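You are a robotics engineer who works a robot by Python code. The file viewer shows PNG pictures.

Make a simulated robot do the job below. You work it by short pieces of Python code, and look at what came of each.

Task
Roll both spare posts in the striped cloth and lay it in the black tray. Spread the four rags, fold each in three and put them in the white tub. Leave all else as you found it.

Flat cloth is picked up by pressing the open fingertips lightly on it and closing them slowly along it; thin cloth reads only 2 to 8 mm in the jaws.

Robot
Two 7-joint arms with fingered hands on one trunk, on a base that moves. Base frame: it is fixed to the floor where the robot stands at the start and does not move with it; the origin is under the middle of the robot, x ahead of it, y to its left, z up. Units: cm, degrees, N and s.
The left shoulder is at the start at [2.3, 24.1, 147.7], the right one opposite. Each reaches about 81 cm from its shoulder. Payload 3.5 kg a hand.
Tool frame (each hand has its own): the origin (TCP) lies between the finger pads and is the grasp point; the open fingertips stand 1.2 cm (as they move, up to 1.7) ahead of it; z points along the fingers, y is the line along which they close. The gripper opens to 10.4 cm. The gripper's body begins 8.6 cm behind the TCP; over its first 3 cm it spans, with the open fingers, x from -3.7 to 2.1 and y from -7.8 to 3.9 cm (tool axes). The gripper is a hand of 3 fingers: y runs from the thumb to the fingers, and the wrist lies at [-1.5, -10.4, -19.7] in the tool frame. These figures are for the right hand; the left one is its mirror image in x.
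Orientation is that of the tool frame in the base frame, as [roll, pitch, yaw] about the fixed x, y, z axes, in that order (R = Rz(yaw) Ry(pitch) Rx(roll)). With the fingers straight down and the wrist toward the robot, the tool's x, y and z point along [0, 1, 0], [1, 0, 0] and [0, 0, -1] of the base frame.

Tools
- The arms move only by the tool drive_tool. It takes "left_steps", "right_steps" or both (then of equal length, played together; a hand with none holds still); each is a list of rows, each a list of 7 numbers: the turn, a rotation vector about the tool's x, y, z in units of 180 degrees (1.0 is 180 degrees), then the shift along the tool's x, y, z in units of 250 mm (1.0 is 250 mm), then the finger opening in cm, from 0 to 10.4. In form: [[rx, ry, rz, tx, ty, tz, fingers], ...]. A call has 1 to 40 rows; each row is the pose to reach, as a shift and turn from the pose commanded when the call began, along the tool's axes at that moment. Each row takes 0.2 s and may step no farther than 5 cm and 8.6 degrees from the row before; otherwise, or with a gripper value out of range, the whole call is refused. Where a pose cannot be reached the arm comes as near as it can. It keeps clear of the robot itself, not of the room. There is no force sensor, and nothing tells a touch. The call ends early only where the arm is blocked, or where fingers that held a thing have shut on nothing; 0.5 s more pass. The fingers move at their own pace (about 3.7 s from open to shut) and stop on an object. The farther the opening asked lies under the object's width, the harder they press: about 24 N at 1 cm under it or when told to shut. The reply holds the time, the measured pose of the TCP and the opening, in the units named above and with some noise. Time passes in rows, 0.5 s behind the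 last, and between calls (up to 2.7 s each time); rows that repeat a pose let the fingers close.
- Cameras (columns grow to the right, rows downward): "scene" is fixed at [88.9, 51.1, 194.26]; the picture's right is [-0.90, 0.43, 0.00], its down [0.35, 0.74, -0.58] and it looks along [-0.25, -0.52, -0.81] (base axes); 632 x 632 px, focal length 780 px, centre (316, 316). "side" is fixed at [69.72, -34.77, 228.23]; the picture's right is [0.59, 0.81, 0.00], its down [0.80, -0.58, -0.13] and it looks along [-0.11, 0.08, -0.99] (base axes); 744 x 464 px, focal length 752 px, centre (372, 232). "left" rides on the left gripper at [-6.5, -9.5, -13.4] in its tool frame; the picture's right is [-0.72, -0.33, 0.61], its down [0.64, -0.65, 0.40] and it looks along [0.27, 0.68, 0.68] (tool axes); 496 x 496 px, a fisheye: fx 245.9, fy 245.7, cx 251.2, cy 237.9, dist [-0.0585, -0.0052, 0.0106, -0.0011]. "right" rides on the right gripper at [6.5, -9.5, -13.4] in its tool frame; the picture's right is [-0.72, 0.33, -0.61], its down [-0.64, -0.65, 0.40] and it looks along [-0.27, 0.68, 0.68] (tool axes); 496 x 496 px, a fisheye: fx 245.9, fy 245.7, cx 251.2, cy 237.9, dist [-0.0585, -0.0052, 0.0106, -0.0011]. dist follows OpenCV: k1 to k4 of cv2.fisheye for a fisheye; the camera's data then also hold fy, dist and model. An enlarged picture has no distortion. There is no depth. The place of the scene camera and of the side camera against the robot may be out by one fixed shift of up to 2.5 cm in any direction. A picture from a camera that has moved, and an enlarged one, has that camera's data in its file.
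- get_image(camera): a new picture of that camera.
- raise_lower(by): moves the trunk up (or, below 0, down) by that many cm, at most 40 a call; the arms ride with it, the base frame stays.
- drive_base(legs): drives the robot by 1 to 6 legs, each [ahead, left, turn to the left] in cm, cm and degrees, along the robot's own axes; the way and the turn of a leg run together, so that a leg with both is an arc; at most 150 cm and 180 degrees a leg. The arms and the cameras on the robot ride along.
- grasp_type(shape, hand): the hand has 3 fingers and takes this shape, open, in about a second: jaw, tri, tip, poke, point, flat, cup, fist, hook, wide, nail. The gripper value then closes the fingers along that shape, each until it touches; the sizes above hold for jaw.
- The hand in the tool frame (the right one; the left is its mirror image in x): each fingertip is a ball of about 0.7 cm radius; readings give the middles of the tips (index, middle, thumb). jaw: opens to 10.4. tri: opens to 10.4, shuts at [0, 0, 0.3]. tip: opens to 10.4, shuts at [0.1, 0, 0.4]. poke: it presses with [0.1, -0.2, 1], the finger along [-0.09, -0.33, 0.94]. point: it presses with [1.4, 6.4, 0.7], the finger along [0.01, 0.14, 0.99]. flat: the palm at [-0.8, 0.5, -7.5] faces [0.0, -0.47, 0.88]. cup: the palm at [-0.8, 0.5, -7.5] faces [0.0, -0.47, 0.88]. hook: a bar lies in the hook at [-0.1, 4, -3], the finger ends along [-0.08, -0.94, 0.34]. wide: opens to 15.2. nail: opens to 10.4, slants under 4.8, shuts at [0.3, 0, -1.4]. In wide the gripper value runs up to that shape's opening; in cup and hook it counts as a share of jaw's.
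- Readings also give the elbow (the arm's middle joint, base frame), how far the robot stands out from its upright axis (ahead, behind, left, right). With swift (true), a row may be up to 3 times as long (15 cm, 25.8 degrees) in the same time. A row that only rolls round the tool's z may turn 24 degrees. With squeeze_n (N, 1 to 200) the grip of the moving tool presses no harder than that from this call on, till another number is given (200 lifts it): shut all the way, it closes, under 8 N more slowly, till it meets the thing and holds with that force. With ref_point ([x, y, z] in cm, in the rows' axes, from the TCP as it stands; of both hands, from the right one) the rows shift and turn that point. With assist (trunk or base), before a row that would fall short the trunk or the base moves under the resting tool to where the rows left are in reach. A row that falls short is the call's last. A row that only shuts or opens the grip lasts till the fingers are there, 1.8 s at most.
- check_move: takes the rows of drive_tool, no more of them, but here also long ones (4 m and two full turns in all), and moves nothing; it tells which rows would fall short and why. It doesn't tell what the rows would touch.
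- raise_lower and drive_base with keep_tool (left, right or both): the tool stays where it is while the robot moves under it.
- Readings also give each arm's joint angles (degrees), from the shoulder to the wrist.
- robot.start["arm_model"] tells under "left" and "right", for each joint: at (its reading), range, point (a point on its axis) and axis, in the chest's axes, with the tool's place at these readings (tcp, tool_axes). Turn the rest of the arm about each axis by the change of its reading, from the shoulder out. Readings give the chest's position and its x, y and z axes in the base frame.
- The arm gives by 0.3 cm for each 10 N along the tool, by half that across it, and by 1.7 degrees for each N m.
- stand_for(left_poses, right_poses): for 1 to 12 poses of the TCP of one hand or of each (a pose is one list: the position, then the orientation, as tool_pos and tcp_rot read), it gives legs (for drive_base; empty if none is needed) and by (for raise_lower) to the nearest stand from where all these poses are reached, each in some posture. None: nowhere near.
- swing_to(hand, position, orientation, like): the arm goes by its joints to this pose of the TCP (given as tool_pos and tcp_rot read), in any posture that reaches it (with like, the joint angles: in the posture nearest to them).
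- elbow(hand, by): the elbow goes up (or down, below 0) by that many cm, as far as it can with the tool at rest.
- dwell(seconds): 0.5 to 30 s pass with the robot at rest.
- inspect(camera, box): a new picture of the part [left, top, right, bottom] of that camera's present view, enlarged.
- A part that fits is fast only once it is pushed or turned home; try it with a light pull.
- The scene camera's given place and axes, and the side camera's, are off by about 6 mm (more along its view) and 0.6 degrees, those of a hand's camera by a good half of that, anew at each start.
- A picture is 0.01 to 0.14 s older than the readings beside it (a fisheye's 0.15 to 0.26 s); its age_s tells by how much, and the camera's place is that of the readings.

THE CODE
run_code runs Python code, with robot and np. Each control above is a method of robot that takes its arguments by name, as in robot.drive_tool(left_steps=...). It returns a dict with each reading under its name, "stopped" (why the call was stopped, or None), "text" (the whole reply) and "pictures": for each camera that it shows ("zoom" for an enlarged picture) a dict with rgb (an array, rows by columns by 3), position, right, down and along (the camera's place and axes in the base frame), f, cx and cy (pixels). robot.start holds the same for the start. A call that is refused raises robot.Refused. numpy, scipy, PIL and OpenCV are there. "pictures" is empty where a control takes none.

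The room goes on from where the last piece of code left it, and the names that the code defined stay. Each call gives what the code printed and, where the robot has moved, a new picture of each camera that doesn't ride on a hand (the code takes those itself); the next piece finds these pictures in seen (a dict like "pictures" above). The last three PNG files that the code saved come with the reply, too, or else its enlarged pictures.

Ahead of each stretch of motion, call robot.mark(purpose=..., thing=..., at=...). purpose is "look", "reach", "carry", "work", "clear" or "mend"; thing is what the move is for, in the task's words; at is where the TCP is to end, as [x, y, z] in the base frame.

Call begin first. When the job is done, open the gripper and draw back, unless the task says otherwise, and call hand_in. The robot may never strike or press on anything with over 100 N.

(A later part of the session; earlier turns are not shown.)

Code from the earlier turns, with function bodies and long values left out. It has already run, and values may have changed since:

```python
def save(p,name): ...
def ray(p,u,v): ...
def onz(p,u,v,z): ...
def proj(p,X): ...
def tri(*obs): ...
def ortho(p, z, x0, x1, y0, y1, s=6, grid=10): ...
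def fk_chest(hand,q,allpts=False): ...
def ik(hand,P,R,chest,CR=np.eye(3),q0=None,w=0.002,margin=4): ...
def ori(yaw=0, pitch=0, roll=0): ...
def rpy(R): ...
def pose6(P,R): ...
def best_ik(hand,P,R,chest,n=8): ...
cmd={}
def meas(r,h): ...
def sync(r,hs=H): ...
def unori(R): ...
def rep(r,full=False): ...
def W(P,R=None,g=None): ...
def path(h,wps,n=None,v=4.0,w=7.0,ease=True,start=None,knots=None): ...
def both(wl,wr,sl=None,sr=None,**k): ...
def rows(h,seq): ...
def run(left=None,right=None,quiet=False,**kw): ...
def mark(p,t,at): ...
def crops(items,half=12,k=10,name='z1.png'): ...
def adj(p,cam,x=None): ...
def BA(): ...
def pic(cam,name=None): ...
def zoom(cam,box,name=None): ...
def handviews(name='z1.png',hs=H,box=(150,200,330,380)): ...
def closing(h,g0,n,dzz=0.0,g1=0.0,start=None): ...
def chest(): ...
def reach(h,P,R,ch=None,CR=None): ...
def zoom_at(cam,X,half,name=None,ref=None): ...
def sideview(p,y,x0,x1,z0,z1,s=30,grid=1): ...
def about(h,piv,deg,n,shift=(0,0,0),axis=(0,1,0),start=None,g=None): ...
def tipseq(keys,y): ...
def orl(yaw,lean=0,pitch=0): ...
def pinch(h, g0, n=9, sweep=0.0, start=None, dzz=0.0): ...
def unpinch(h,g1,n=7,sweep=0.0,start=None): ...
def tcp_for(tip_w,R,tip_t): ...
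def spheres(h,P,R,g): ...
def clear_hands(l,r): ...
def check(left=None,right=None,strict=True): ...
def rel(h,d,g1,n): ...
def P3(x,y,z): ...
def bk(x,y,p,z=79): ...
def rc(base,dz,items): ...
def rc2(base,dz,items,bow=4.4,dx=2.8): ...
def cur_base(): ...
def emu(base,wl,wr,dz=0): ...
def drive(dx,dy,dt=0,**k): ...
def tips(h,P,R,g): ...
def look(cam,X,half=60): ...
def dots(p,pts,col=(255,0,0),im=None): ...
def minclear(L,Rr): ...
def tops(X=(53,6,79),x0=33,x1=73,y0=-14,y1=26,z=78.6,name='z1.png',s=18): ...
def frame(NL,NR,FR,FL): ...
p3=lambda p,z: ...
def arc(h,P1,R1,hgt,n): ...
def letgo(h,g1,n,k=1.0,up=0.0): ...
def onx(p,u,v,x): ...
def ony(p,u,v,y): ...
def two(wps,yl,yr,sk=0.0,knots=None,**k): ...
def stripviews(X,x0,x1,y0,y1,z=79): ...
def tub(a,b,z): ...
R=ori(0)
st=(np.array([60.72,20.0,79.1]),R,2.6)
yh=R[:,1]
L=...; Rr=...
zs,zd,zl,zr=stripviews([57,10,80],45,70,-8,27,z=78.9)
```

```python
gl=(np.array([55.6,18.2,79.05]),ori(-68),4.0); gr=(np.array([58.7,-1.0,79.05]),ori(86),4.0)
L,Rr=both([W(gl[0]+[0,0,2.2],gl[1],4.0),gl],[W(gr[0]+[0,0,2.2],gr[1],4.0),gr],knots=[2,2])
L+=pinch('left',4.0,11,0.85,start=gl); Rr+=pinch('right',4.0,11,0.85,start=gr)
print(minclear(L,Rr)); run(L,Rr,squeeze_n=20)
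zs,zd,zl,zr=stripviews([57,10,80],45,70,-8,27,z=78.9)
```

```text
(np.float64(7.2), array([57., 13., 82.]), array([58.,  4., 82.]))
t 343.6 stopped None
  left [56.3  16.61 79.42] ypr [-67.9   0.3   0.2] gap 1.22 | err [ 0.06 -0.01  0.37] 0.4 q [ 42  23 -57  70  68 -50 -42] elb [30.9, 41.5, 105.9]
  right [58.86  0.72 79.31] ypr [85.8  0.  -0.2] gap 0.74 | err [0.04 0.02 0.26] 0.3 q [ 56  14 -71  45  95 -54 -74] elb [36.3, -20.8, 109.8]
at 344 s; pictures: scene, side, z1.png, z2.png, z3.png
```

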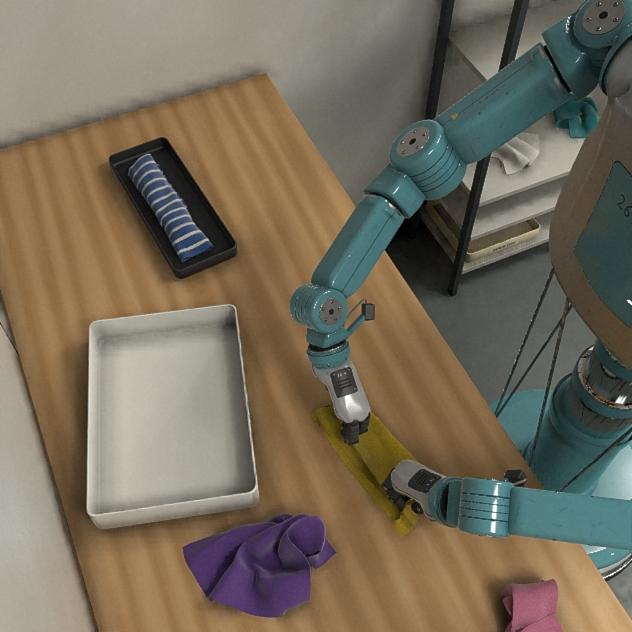

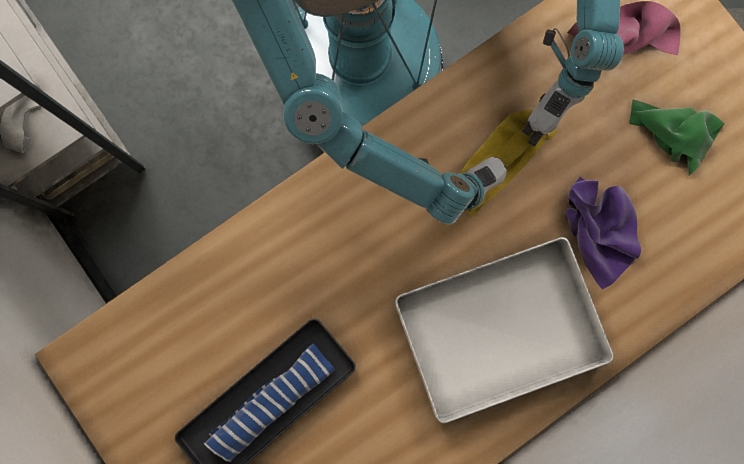

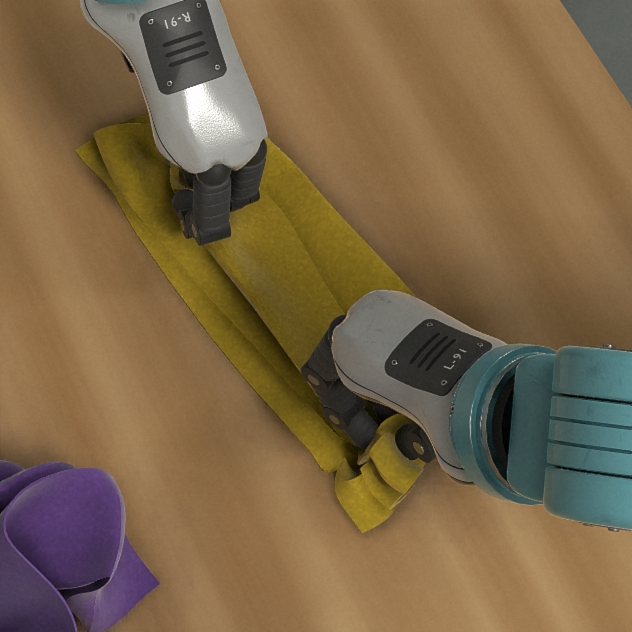

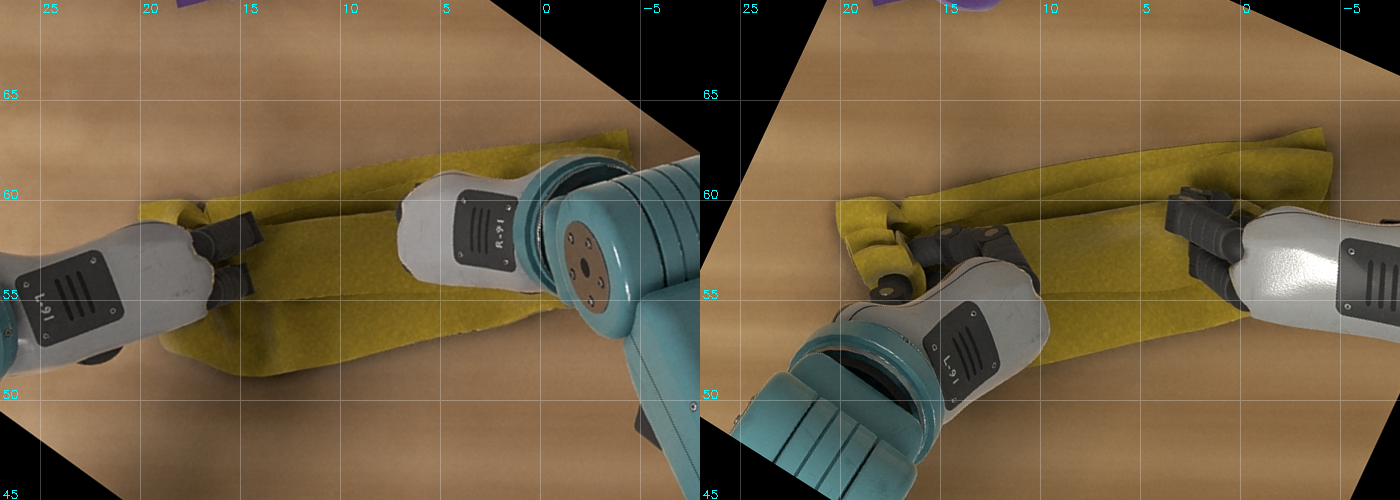

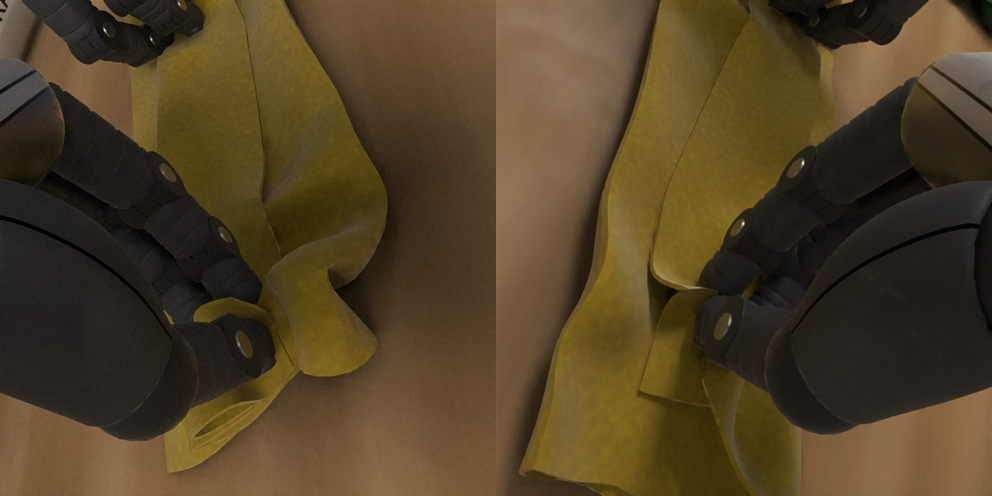

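```python
mark('mend','yellow rag (spread again)',(54,2,106))
L=unpinch('left',4.0,8,0.85); Rr=[tuple(cmd['right'])]*len(L)
L2,R2=both([W(L[-1][0]+[0,0.5,4],None,4.0),W((52,27,92),ori(-55),4.0)],[W(cmd['right'][0]+[-0.8,0,3]),W((55,4,107),ori(80))],sl=L[-1],sr=Rr[-1],knots=[2,9])
L+=L2; Rr+=R2; print(len(L),minclear(L,Rr)); check(L,Rr); run(L,Rr)
zs=zoom_at('scene',[55,6,92],110,'z1.png'); zl=look('left',(55,6,90),120); save(zl,'z2.png'); zd=zoom_at('side',[55,6,90],60,'z3.png')
```

```text
19 (np.float64(7.3), array([57., 13., 82.]), array([58.,  4., 82.]))
check: every row is in reach
t 348.8 stopped None
  left [51.99 27.04 91.96] ypr [-54.9  -0.1  -0.1] gap 3.91 | err [-0.01  0.04 -0.04] 0.2 q [ 39  50 -49 108  66 -58 -14] elb [25.4, 53.9, 111.5]
  right [ 55.03   3.98 106.96] ypr [80.   0.1  0.2] gap 0.46 | err [ 0.03 -0.02 -0.04] 0.2 q [ 80  31 -72  94  91 -66 -21] elb [38.8, -29.1, 121.8]
at 352 s; pictures: scene, side, z1.png, z2.png, z3.png
```

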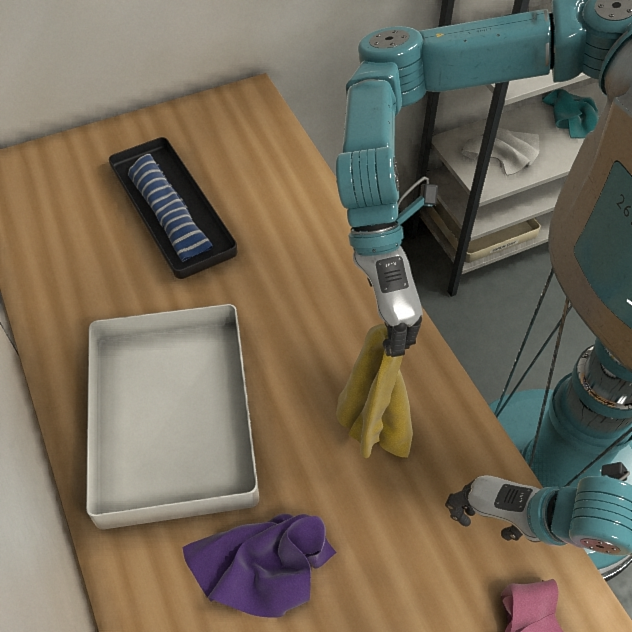

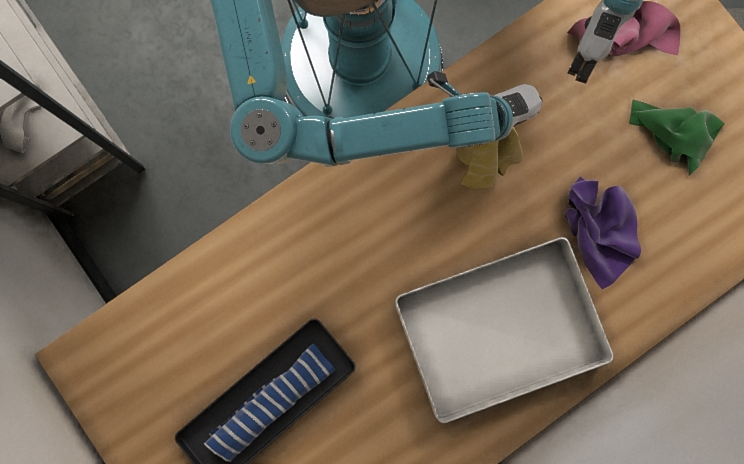

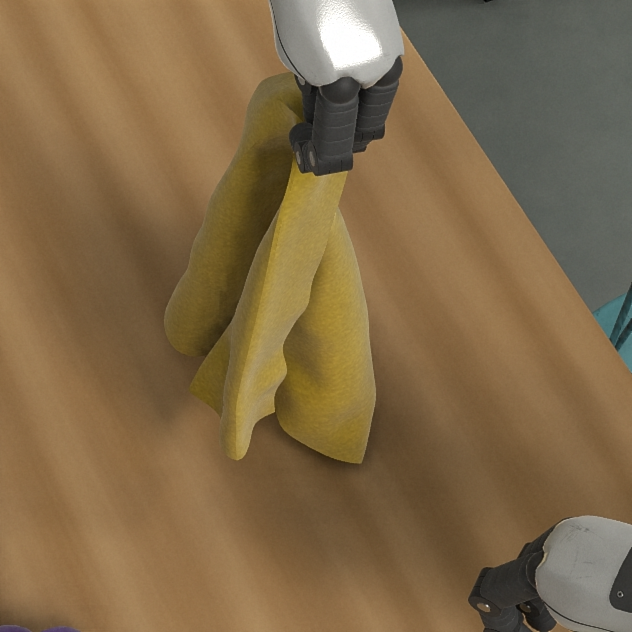

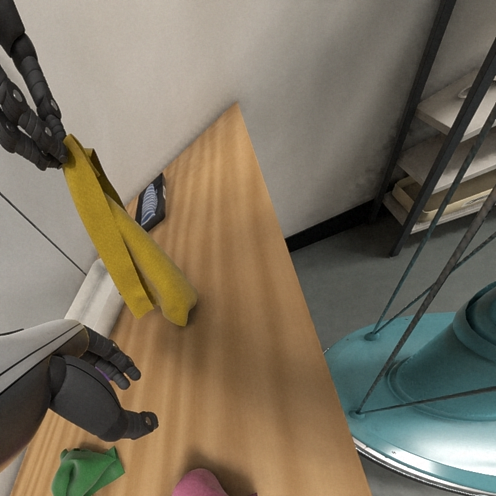

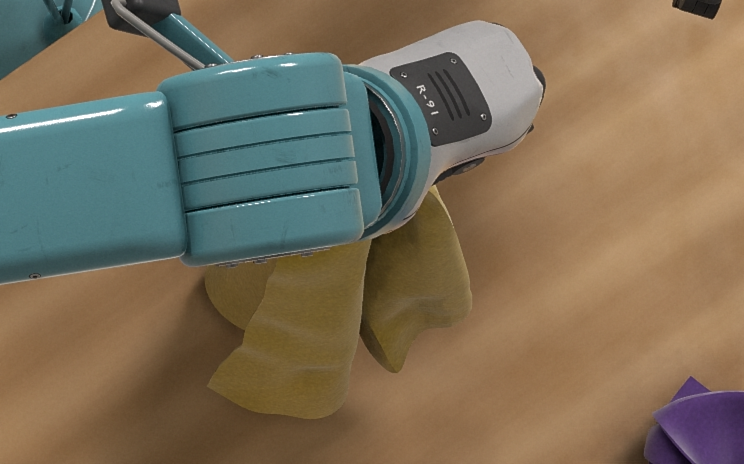

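```python
zl=look('left',(55,7,87),42); zr=look('right',(55,7,86),45)
save(np.hstack([zl['rgb'],zr['rgb']]),'z1.png')
zs2=zoom_at('scene',[55,7,86],45,'z2.png')
save(np.hstack([look('left',(55,5,100),60)['rgb'],look('right',(55,4,100),100)['rgb']]),'z3.png')
```

```text
at 354 s; pictures: z1.png, z2.png, z3.png
```

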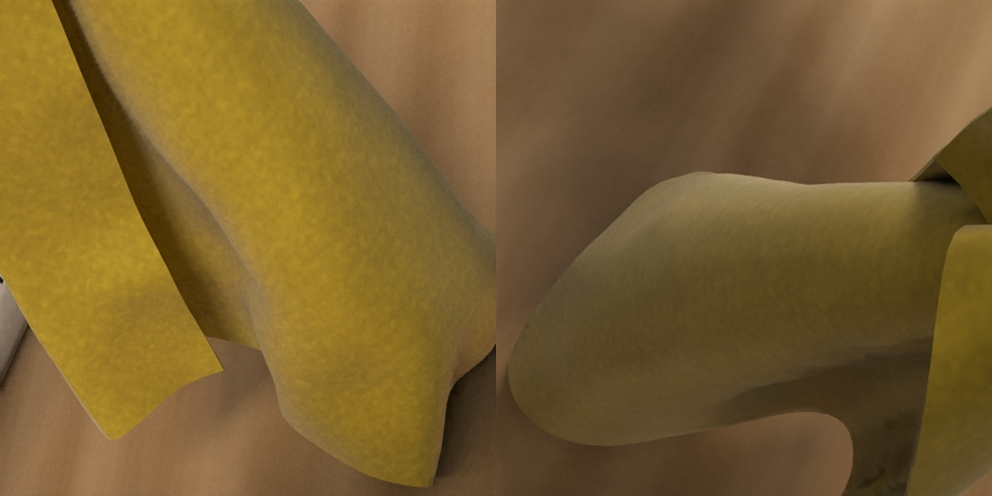

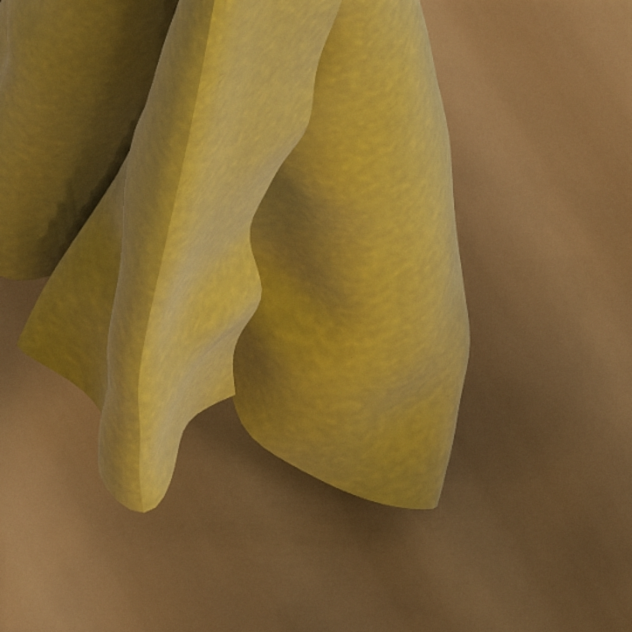

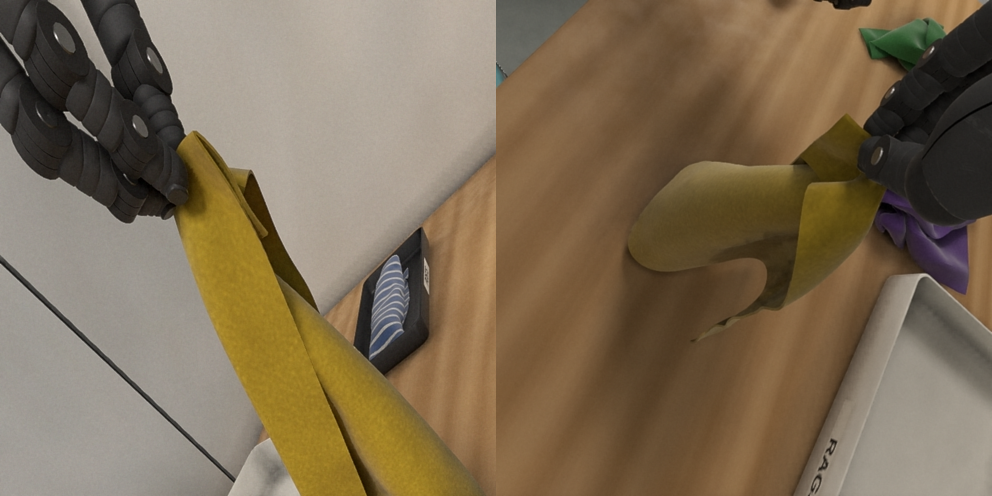

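```python
print('corner',tri((zl,222,371),(zs2,235,394)))
print('crease bottom',tri((zl,114,439),(zs2,145,512)))
print('diag corner',tri((zl,430,487),(zs2,436,508)))
def match(pa,uv,pb,E):
    E=np.array(E,float); EE=np.vstack([np.linspace(a,b,25) for a,b in zip(E,E[1:])])
    res=[tri((pa,*uv),(pb,*e)) for e in EE]; k=int(np.argmin([np.max(r[1]) for r in res])); return res[k]
E=[(235,394),(233,355),(245,325),(261,292),(250,235),(275,180),(310,120),(316,70),(335,0)]
for uv in [(205,337),(175,280),(140,215),(110,140),(80,65),(55,5)]: print(uv,match(zl,uv,zs2,E))
E=[(145,512),(138,440),(145,360),(165,260),(185,160),(205,40),(212,0)]
for uv in [(80,395),(45,350),(5,285)]: print('cr',uv,match(zl,uv,zs2,E))
print('inner',tri((zs2,19,347),(zd,395,372)), tri((zs2,235,394),(zd,435,187)))
```

```text
corner (array([57.02,  7.16, 84.24]), [0.04, 0.04])
crease bottom (array([60.26,  9.05, 84.95]), [0.01, 0.01])
diag corner (array([52.68,  9.49, 79.09]), [0.0, 0.0])
(205, 337) (array([56.97,  6.83, 85.34]), [0.0, 0.0])
(175, 280) (array([56.58,  6.75, 87.52]), [0.0, 0.0])
(140, 215) (array([56.51,  6.16, 89.41]), [0.01, 0.01])
(110, 140) (array([55.95,  5.97, 91.55]), [0.01, 0.01])
(80, 65) (array([55.36,  5.96, 93.54]), [0.01, 0.01])
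(55, 5) (array([55.13,  5.58, 94.84]), [0.01, 0.01])
cr (80, 395) (array([60.29,  8.65, 86.7 ]), [0.0, 0.0])
cr (45, 350) (array([60.25,  8.37, 88.45]), [0.01, 0.01])
cr (5, 285) (array([59.97,  7.92, 90.61]), [0.01, 0.01])
inner (array([60.83,  4.23, 84.54]), [0.03, 0.03]) (array([56.7 ,  9.52, 89.41]), [1.81, 1.81])
at 354 s; pictures: none, as the robot has not moved
```

```python
Rg=ori(-25,0,-58); Pg=np.array([59.75,7.75,86.5]); zt=Rg[:,2]
L=path('left',[W(Pg-6*zt,Rg,4.4),W(Pg,Rg,4.4)],knots=[9,2.5])+closing('left',4.4,7,start=(Pg,Rg,4.4))
print(len(L),minclear(L,[cmd['right']]*len(L))); check(L); run(L,squeeze_n=20)
save(np.hstack([look('left',Pg,70)['rgb'],look('right',Pg,70)['rgb']]),'z1.png'); a=zoom_at('scene',Pg,60,'z2.png')
```

```text
19 (np.float64(12.8), array([ 54.,  20., 100.]), array([ 55.,   8., 110.]))
check: every row is in reach
t 360.4 stopped None
  left [59.77  7.8  86.44] ypr [-25.   -0.1 -58.1] gap 0.92 | err [ 0.02  0.05 -0.06] 0.1 q [ 43   8 -36  44  98 -53 -21] elb [32.4, 34.8, 105.4]
  right [ 55.02   3.98 106.94] ypr [80.1  0.1  0.2] gap 0.46 | err [ 0.02 -0.02 -0.06] 0.2 q [ 80  31 -72  94  91 -66 -21] elb [38.8, -29.1, 121.8]
at 360 s; pictures: scene, side, z1.png, z2.png
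```

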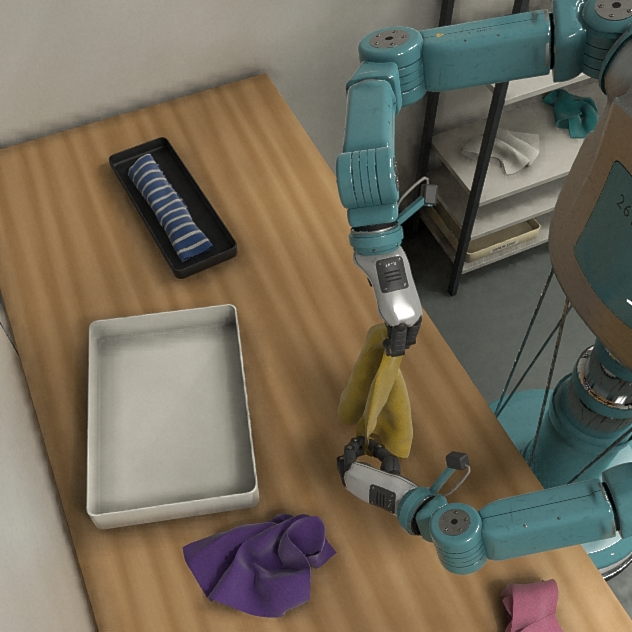

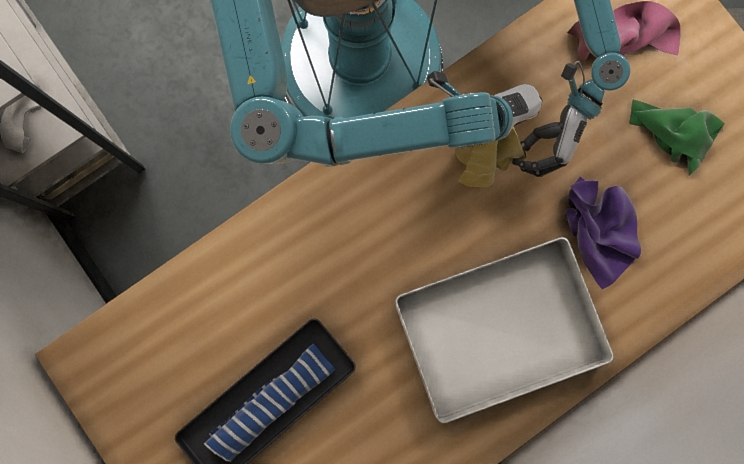

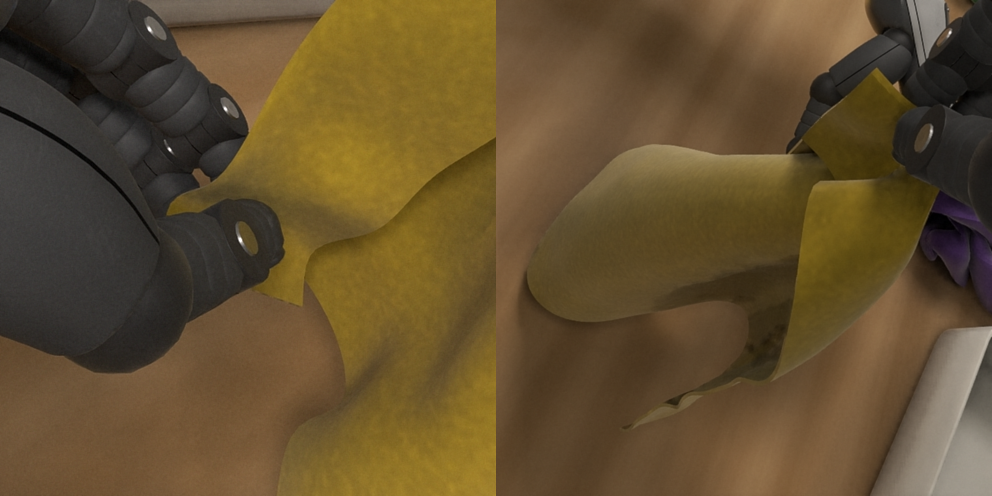

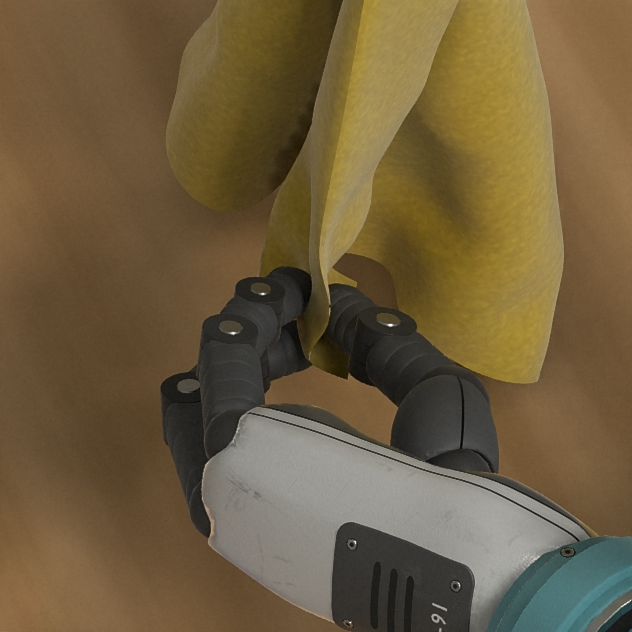

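```python
mark('work','yellow rag (spread)',(65,16,106))
L,Rr=both([W((61,14,90.5),ori(-18,0,-45),0),W((63.5,16.5,98),ori(-10,0,-25)),W((65,16,106),ori(0,0,-5))],
          [W((58,0.5,106),ori(82)),W((62,-3,106),ori(85,0)),W((65,-5,106),orl(86,5))],knots=[3,3.5,3.5])
print(len(L),minclear(L,Rr),[round(float(np.linalg.norm(a[0]-b[0])),1) for a,b in zip(L,Rr)])
check(L,Rr); run(L,Rr)
zs=zoom_at('scene',[65,6,93],130,'z1.png'); 
save(np.hstack([pic('left')['rgb'],pic('right')['rgb']]),'z2.png')
```

```text
10 (np.float64(13.5), array([ 54.,  21., 101.]), array([ 56.,   7., 110.])) [20.9, 20.7, 20.7, 20.9, 21.1, 21.2, 21.0, 21.0, 21.0, 21.0]
check: every row is in reach
t 363.0 stopped None
  left [ 65.02  15.99 106.01] ypr [ 0.2  0.1 -5. ] gap 0.43 | err [ 0.02 -0.01  0.01] 0.2 q [ 69  21 -58  92  36 -87  56] elb [38.9, 40.5, 116.4]
  right [ 65.03  -4.95 105.97] ypr [86.   0.1 -4.9] gap 0.45 | err [ 0.03  0.05 -0.03] 0.3 q [ 81  28 -67  65  99 -74 -57] elb [39.4, -28.0, 122.0]
at 365 s; pictures: scene, side, z1.png, z2.png
```

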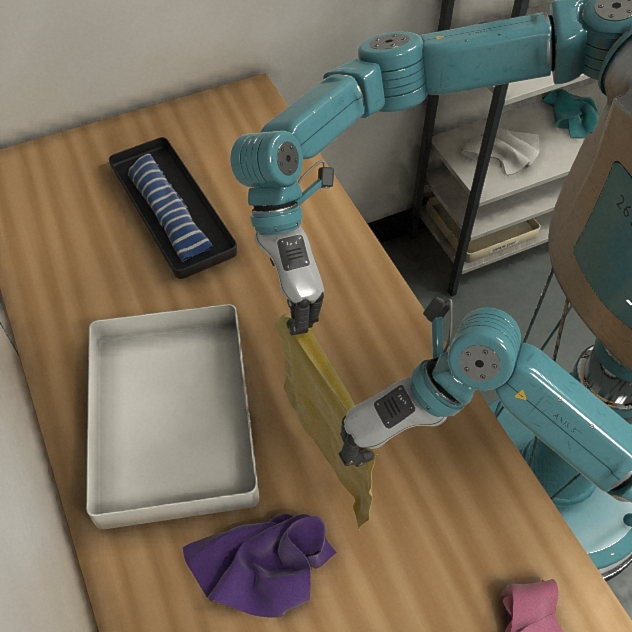

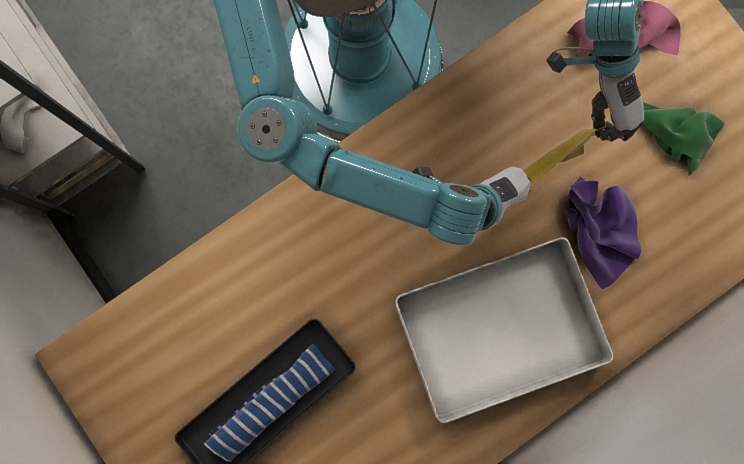

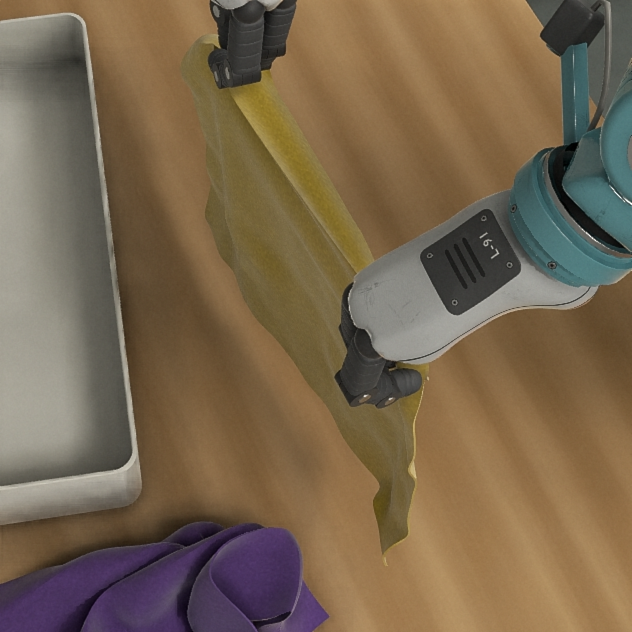

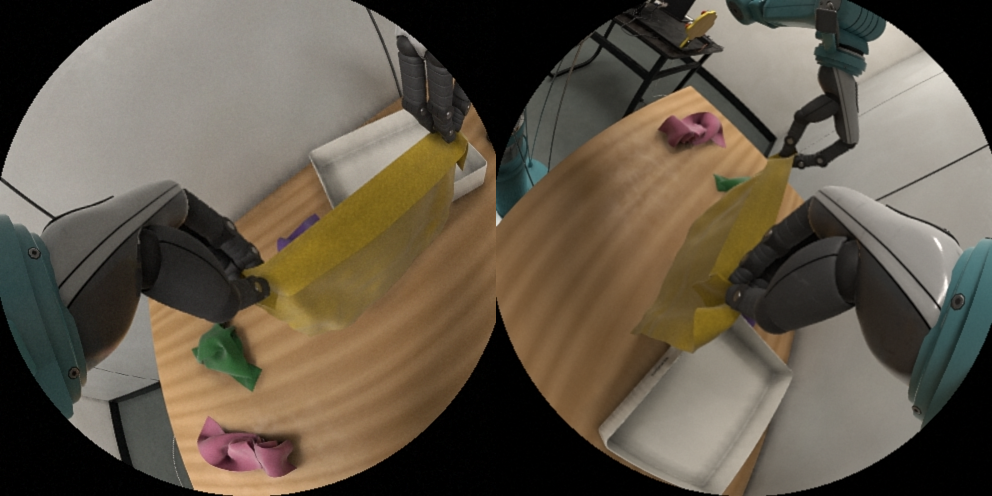

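```python
mark('work','yellow rag (spread)',(43,16,79.1))
pts=[(67.3,103.2),(65.5,100.7),(55,91),(44.5,82.6),(42.3,81.2),(43.0,79.1)]
sk=[0,0.2,0.9,1.5,1.5,1.5]; ln=[5,5,3,0,0,0]
L,Rr=both([W((x,16,z),ori(0,0,-5*(i<2))) for i,(x,z) in enumerate(pts)],[W((x-s,-5,z),orl(86,l)) for (x,z),s,l in zip(pts,sk,ln)],knots=[2,1.4,4.5,4.5,1.5,1.8])
print(len(L),minclear(L,Rr)); check(L,Rr); run(L,Rr)
a,b=tops(X=(53,5,79),x0=33,x1=73,y0=-16,y1=24,name='z2.png')
save(np.hstack([look('left',(46,12,79),110)['rgb'],look('right',(44,-4,79),110)['rgb']]),'z1.png')
```

```text
16 (np.float64(12.0), array([ 39.,   9., 100.]), array([49., -3., 95.]))
check: every row is in reach
t 369.3 stopped None
  left [42.92 15.97 79.23] ypr [ 0.1 -0.2 -0.2] gap 0.43 | err [-0.08 -0.03  0.13] 0.3 q [ 33  29 -82 110  -4 -80  84] elb [25.6, 44.2, 103.5]
  right [41.45 -4.91 79.33] ypr [85.9  0.2 -0.2] gap 0.45 | err [-0.05  0.09  0.23] 0.3 q [ 44  47 -81 100  76 -38 -44] elb [27.1, -36.1, 110.5]
at 373 s; pictures: scene, side, z2.png, z1.png
```

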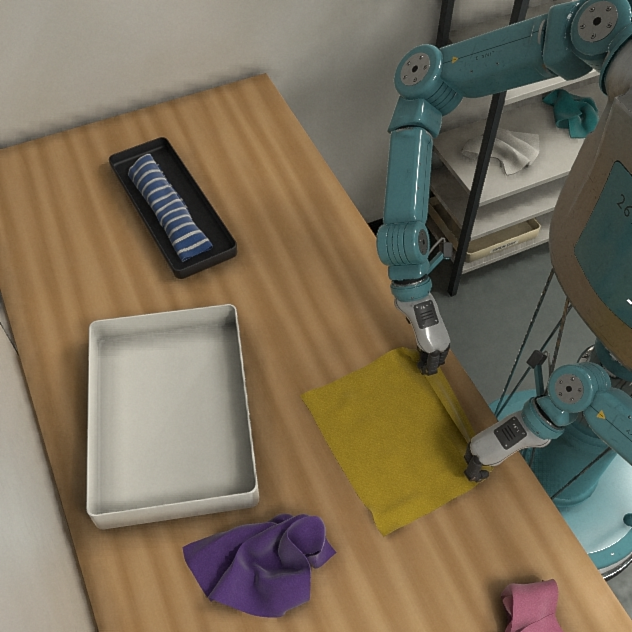

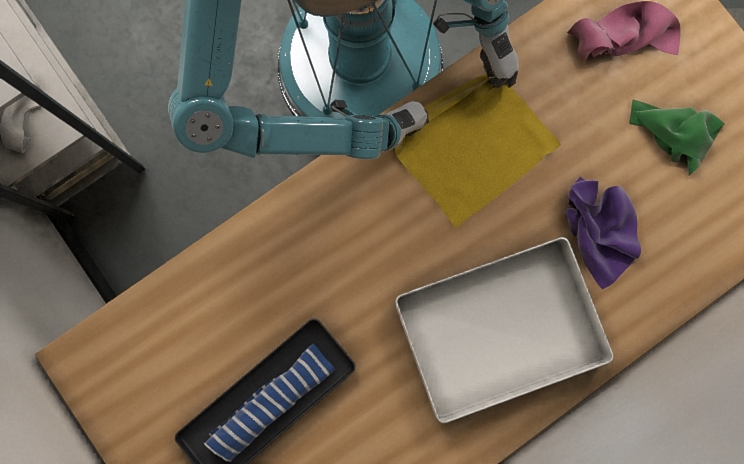

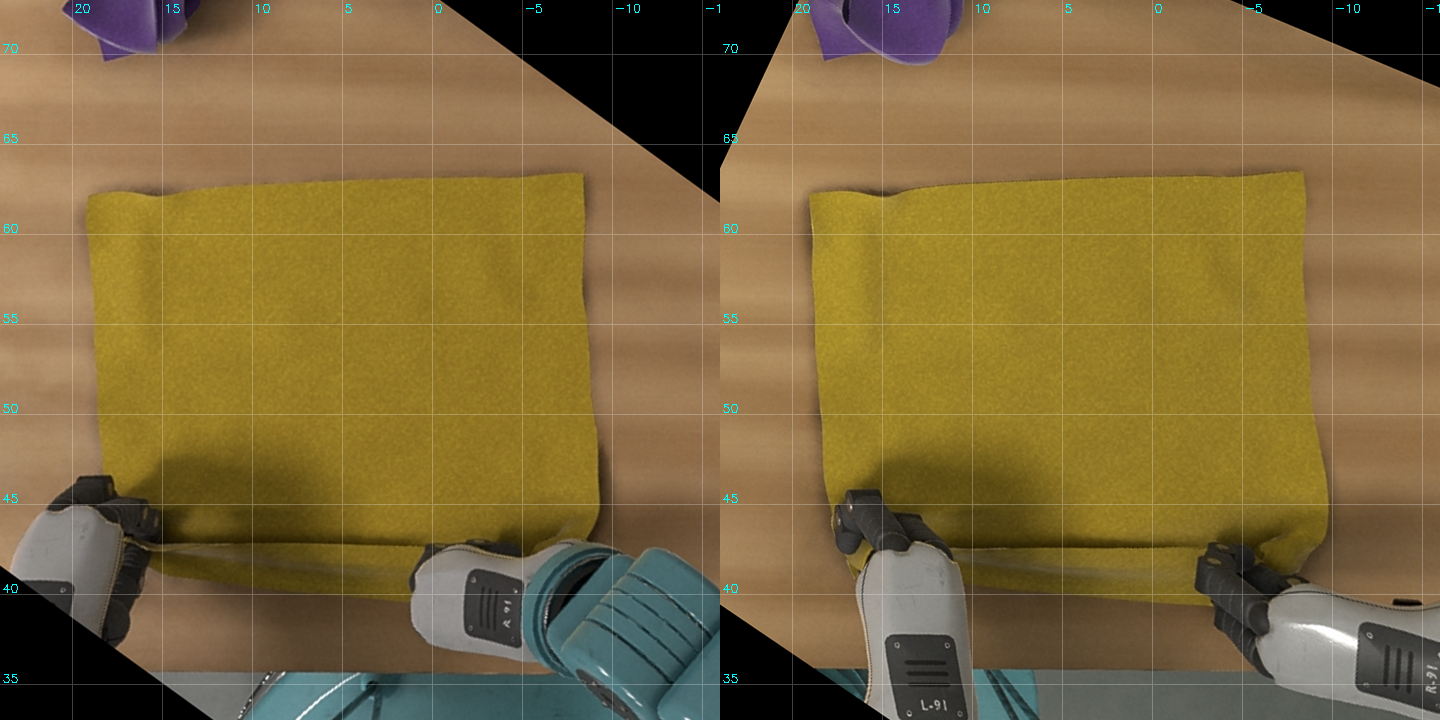

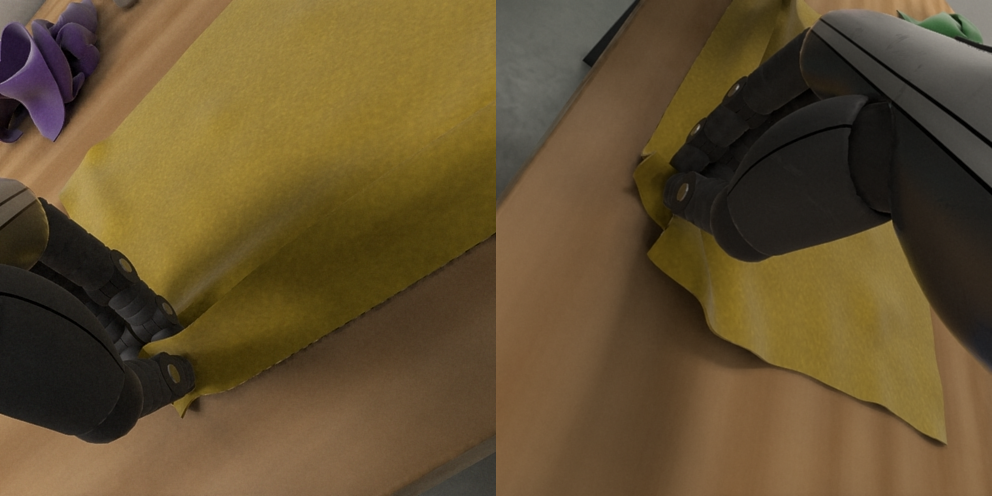

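```python
mark('work','yellow rag (smooth out)',(41.3,16,79.1))
st=(np.array([43,16,79.0]),ori(0),0.0)
L=[st]+unpinch('left',5.6,10,0.6,start=st)
P,R,_=cmd['right']; Rr=[(P+np.array([-3.0*min(1,i/9),0,0.25]),R,0.0) for i in range(len(L))]
st2=(Rr[-1][0]*[1,1,0]+[0,0,79.05],R,0.0); R2=[st2]+unpinch('right',4.4,8,1.0,start=st2)
Rr+=R2; L+=[L[-1]]*len(R2)
L2,R2=both([W(L[-1][0]+[0,0,3]),W((43,16,85),ori(0),4)],[W(Rr[-1][0]+[0,0,3]),W((41,-7.5,85),ori(60),4)],sl=L[-1],sr=Rr[-1],knots=[2,3.5])
L+=L2; Rr+=R2; print(len(L),minclear(L,Rr)); check(L,Rr); run(L,Rr)
a,b=tops(X=(50,5,79),x0=30,x1=70,y0=-16,y1=24,name='z2.png')
zl=look('left',(42,13,79),110); zr=look('right',(41,-5,79),110); save(np.hstack([zl['rgb'],zr['rgb']]),'z1.png')
```

```text
26 (np.float64(11.1), array([31.,  9., 93.]), array([39., -3., 88.]))
check: every row is in reach
t 379.8 stopped None
  left [43.04 16.04 84.97] ypr [ 0.1 -0.  -0.2] gap 4.03 | err [ 0.04  0.04 -0.03] 0.2 q [ 36  31 -79 120   0 -89  80] elb [26.8, 45.0, 104.5]
  right [41.05 -7.54 84.99] ypr [59.9 -0.2 -0.1] gap 4.0 | err [ 0.05 -0.04 -0.01] 0.2 q [ 36  57 -70 120  46 -42   3] elb [22.6, -40.0, 112.2]
at 380 s; pictures: scene, side, z2.png, z1.png
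```

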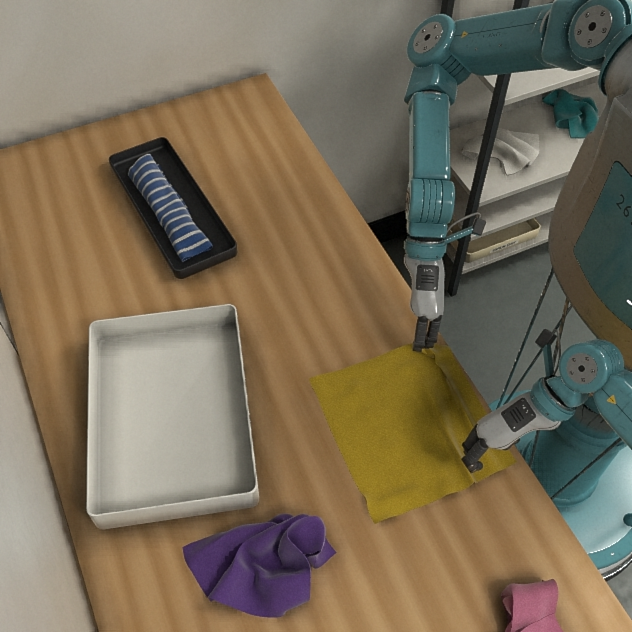

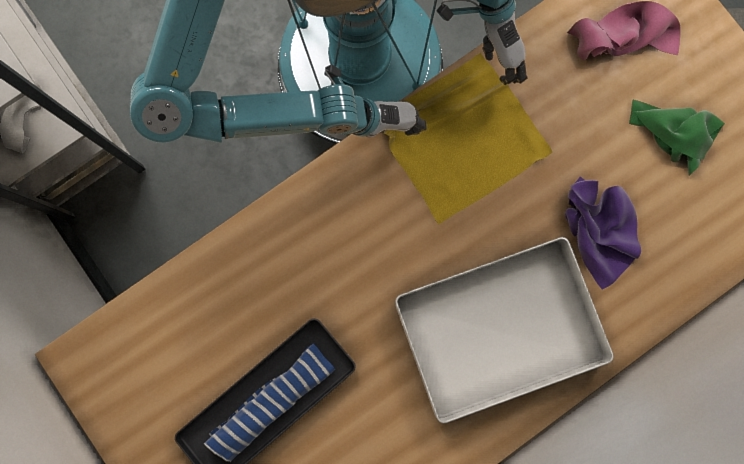

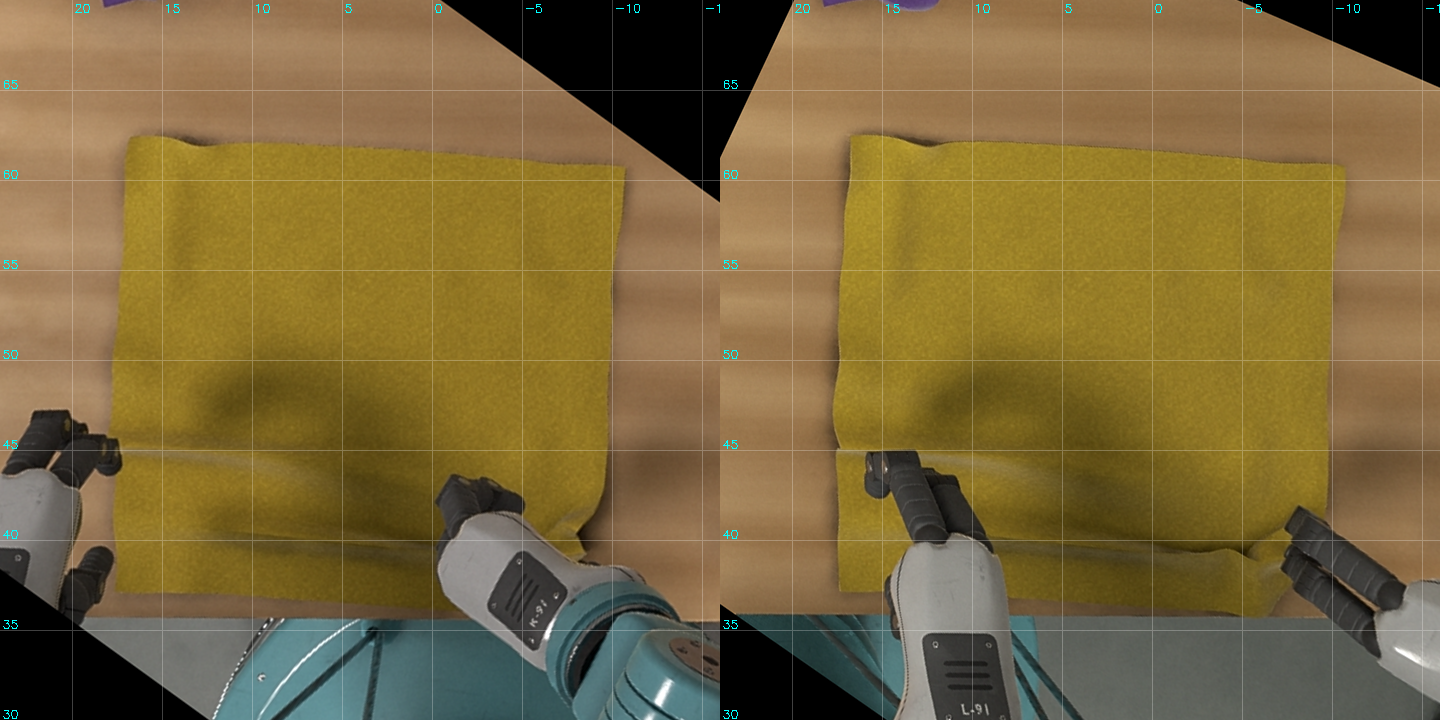

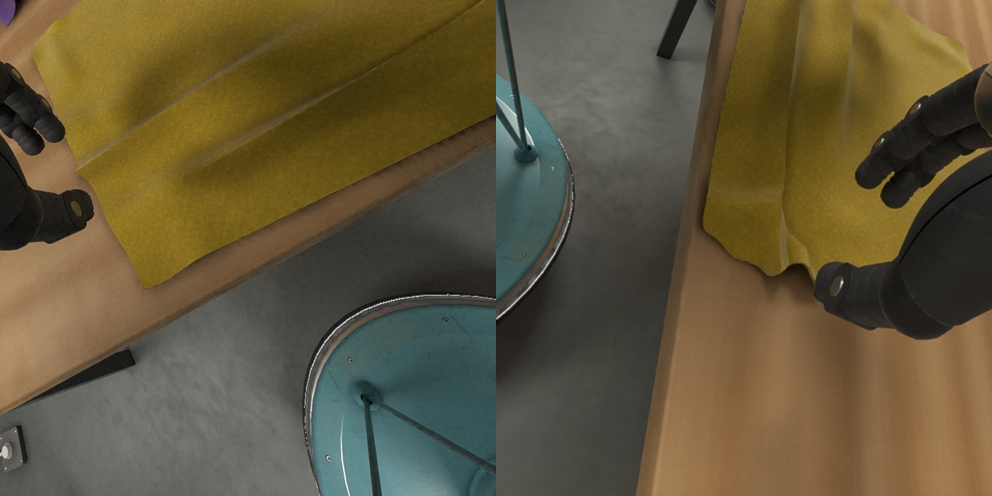

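```python
gl=(np.array([53.4,15.3,79.0]),ori(-3),4.4); gr=(np.array([51.9,-8.0,79.0]),ori(-3),4.4)
mark('reach','yellow rag',gl[0])
def pinch2(h,g,n=11,sweep=-0.6,rise=0.4):
    s=pinch(h,g[2],n,sweep,start=g)
    return [(P+[0,0,rise*np.clip((1.0-gg)/1.0,0,1)],R,gg) for P,R,gg in s]
L,Rr=both([W(gl[0]+[0,0,2.5],gl[1],4.4),gl],[W(gr[0]+[0,0,2.5],gr[1],4.4),gr],knots=[9,2.2])
L+=pinch2('left',gl); Rr+=pinch2('right',gr)
print(len(L),minclear(L,Rr)); check(L,Rr); run(L,Rr,squeeze_n=20)
handviews('z1.png',box=(170,210,320,360)); a,b=tops(X=(50,5,79),x0=30,x1=70,y0=-16,y1=24,name='z2.png')
```

```text
23 (np.float64(5.4), array([43.,  9., 95.]), array([42., -1., 95.]))
check: every row is in reach
t 384.8 stopped None
  left [52.04 15.41 79.34] ypr [-3.1 -0.2  0. ] gap 1.02 | err [-0.04  0.04 -0.06] 0.2 q [ 41  24 -77  94   6 -69  73] elb [29.5, 42.0, 104.9]
  right [50.59 -7.97 79.36] ypr [-3.  -0.1  0.1] gap 0.81 | err [ 0.01 -0.04 -0.04] 0.1 q [ 23  32 -55 103   1 -68  63] elb [22.2, -30.2, 102.7]
at 385 s; pictures: scene, side, z1.png, z2.png
```

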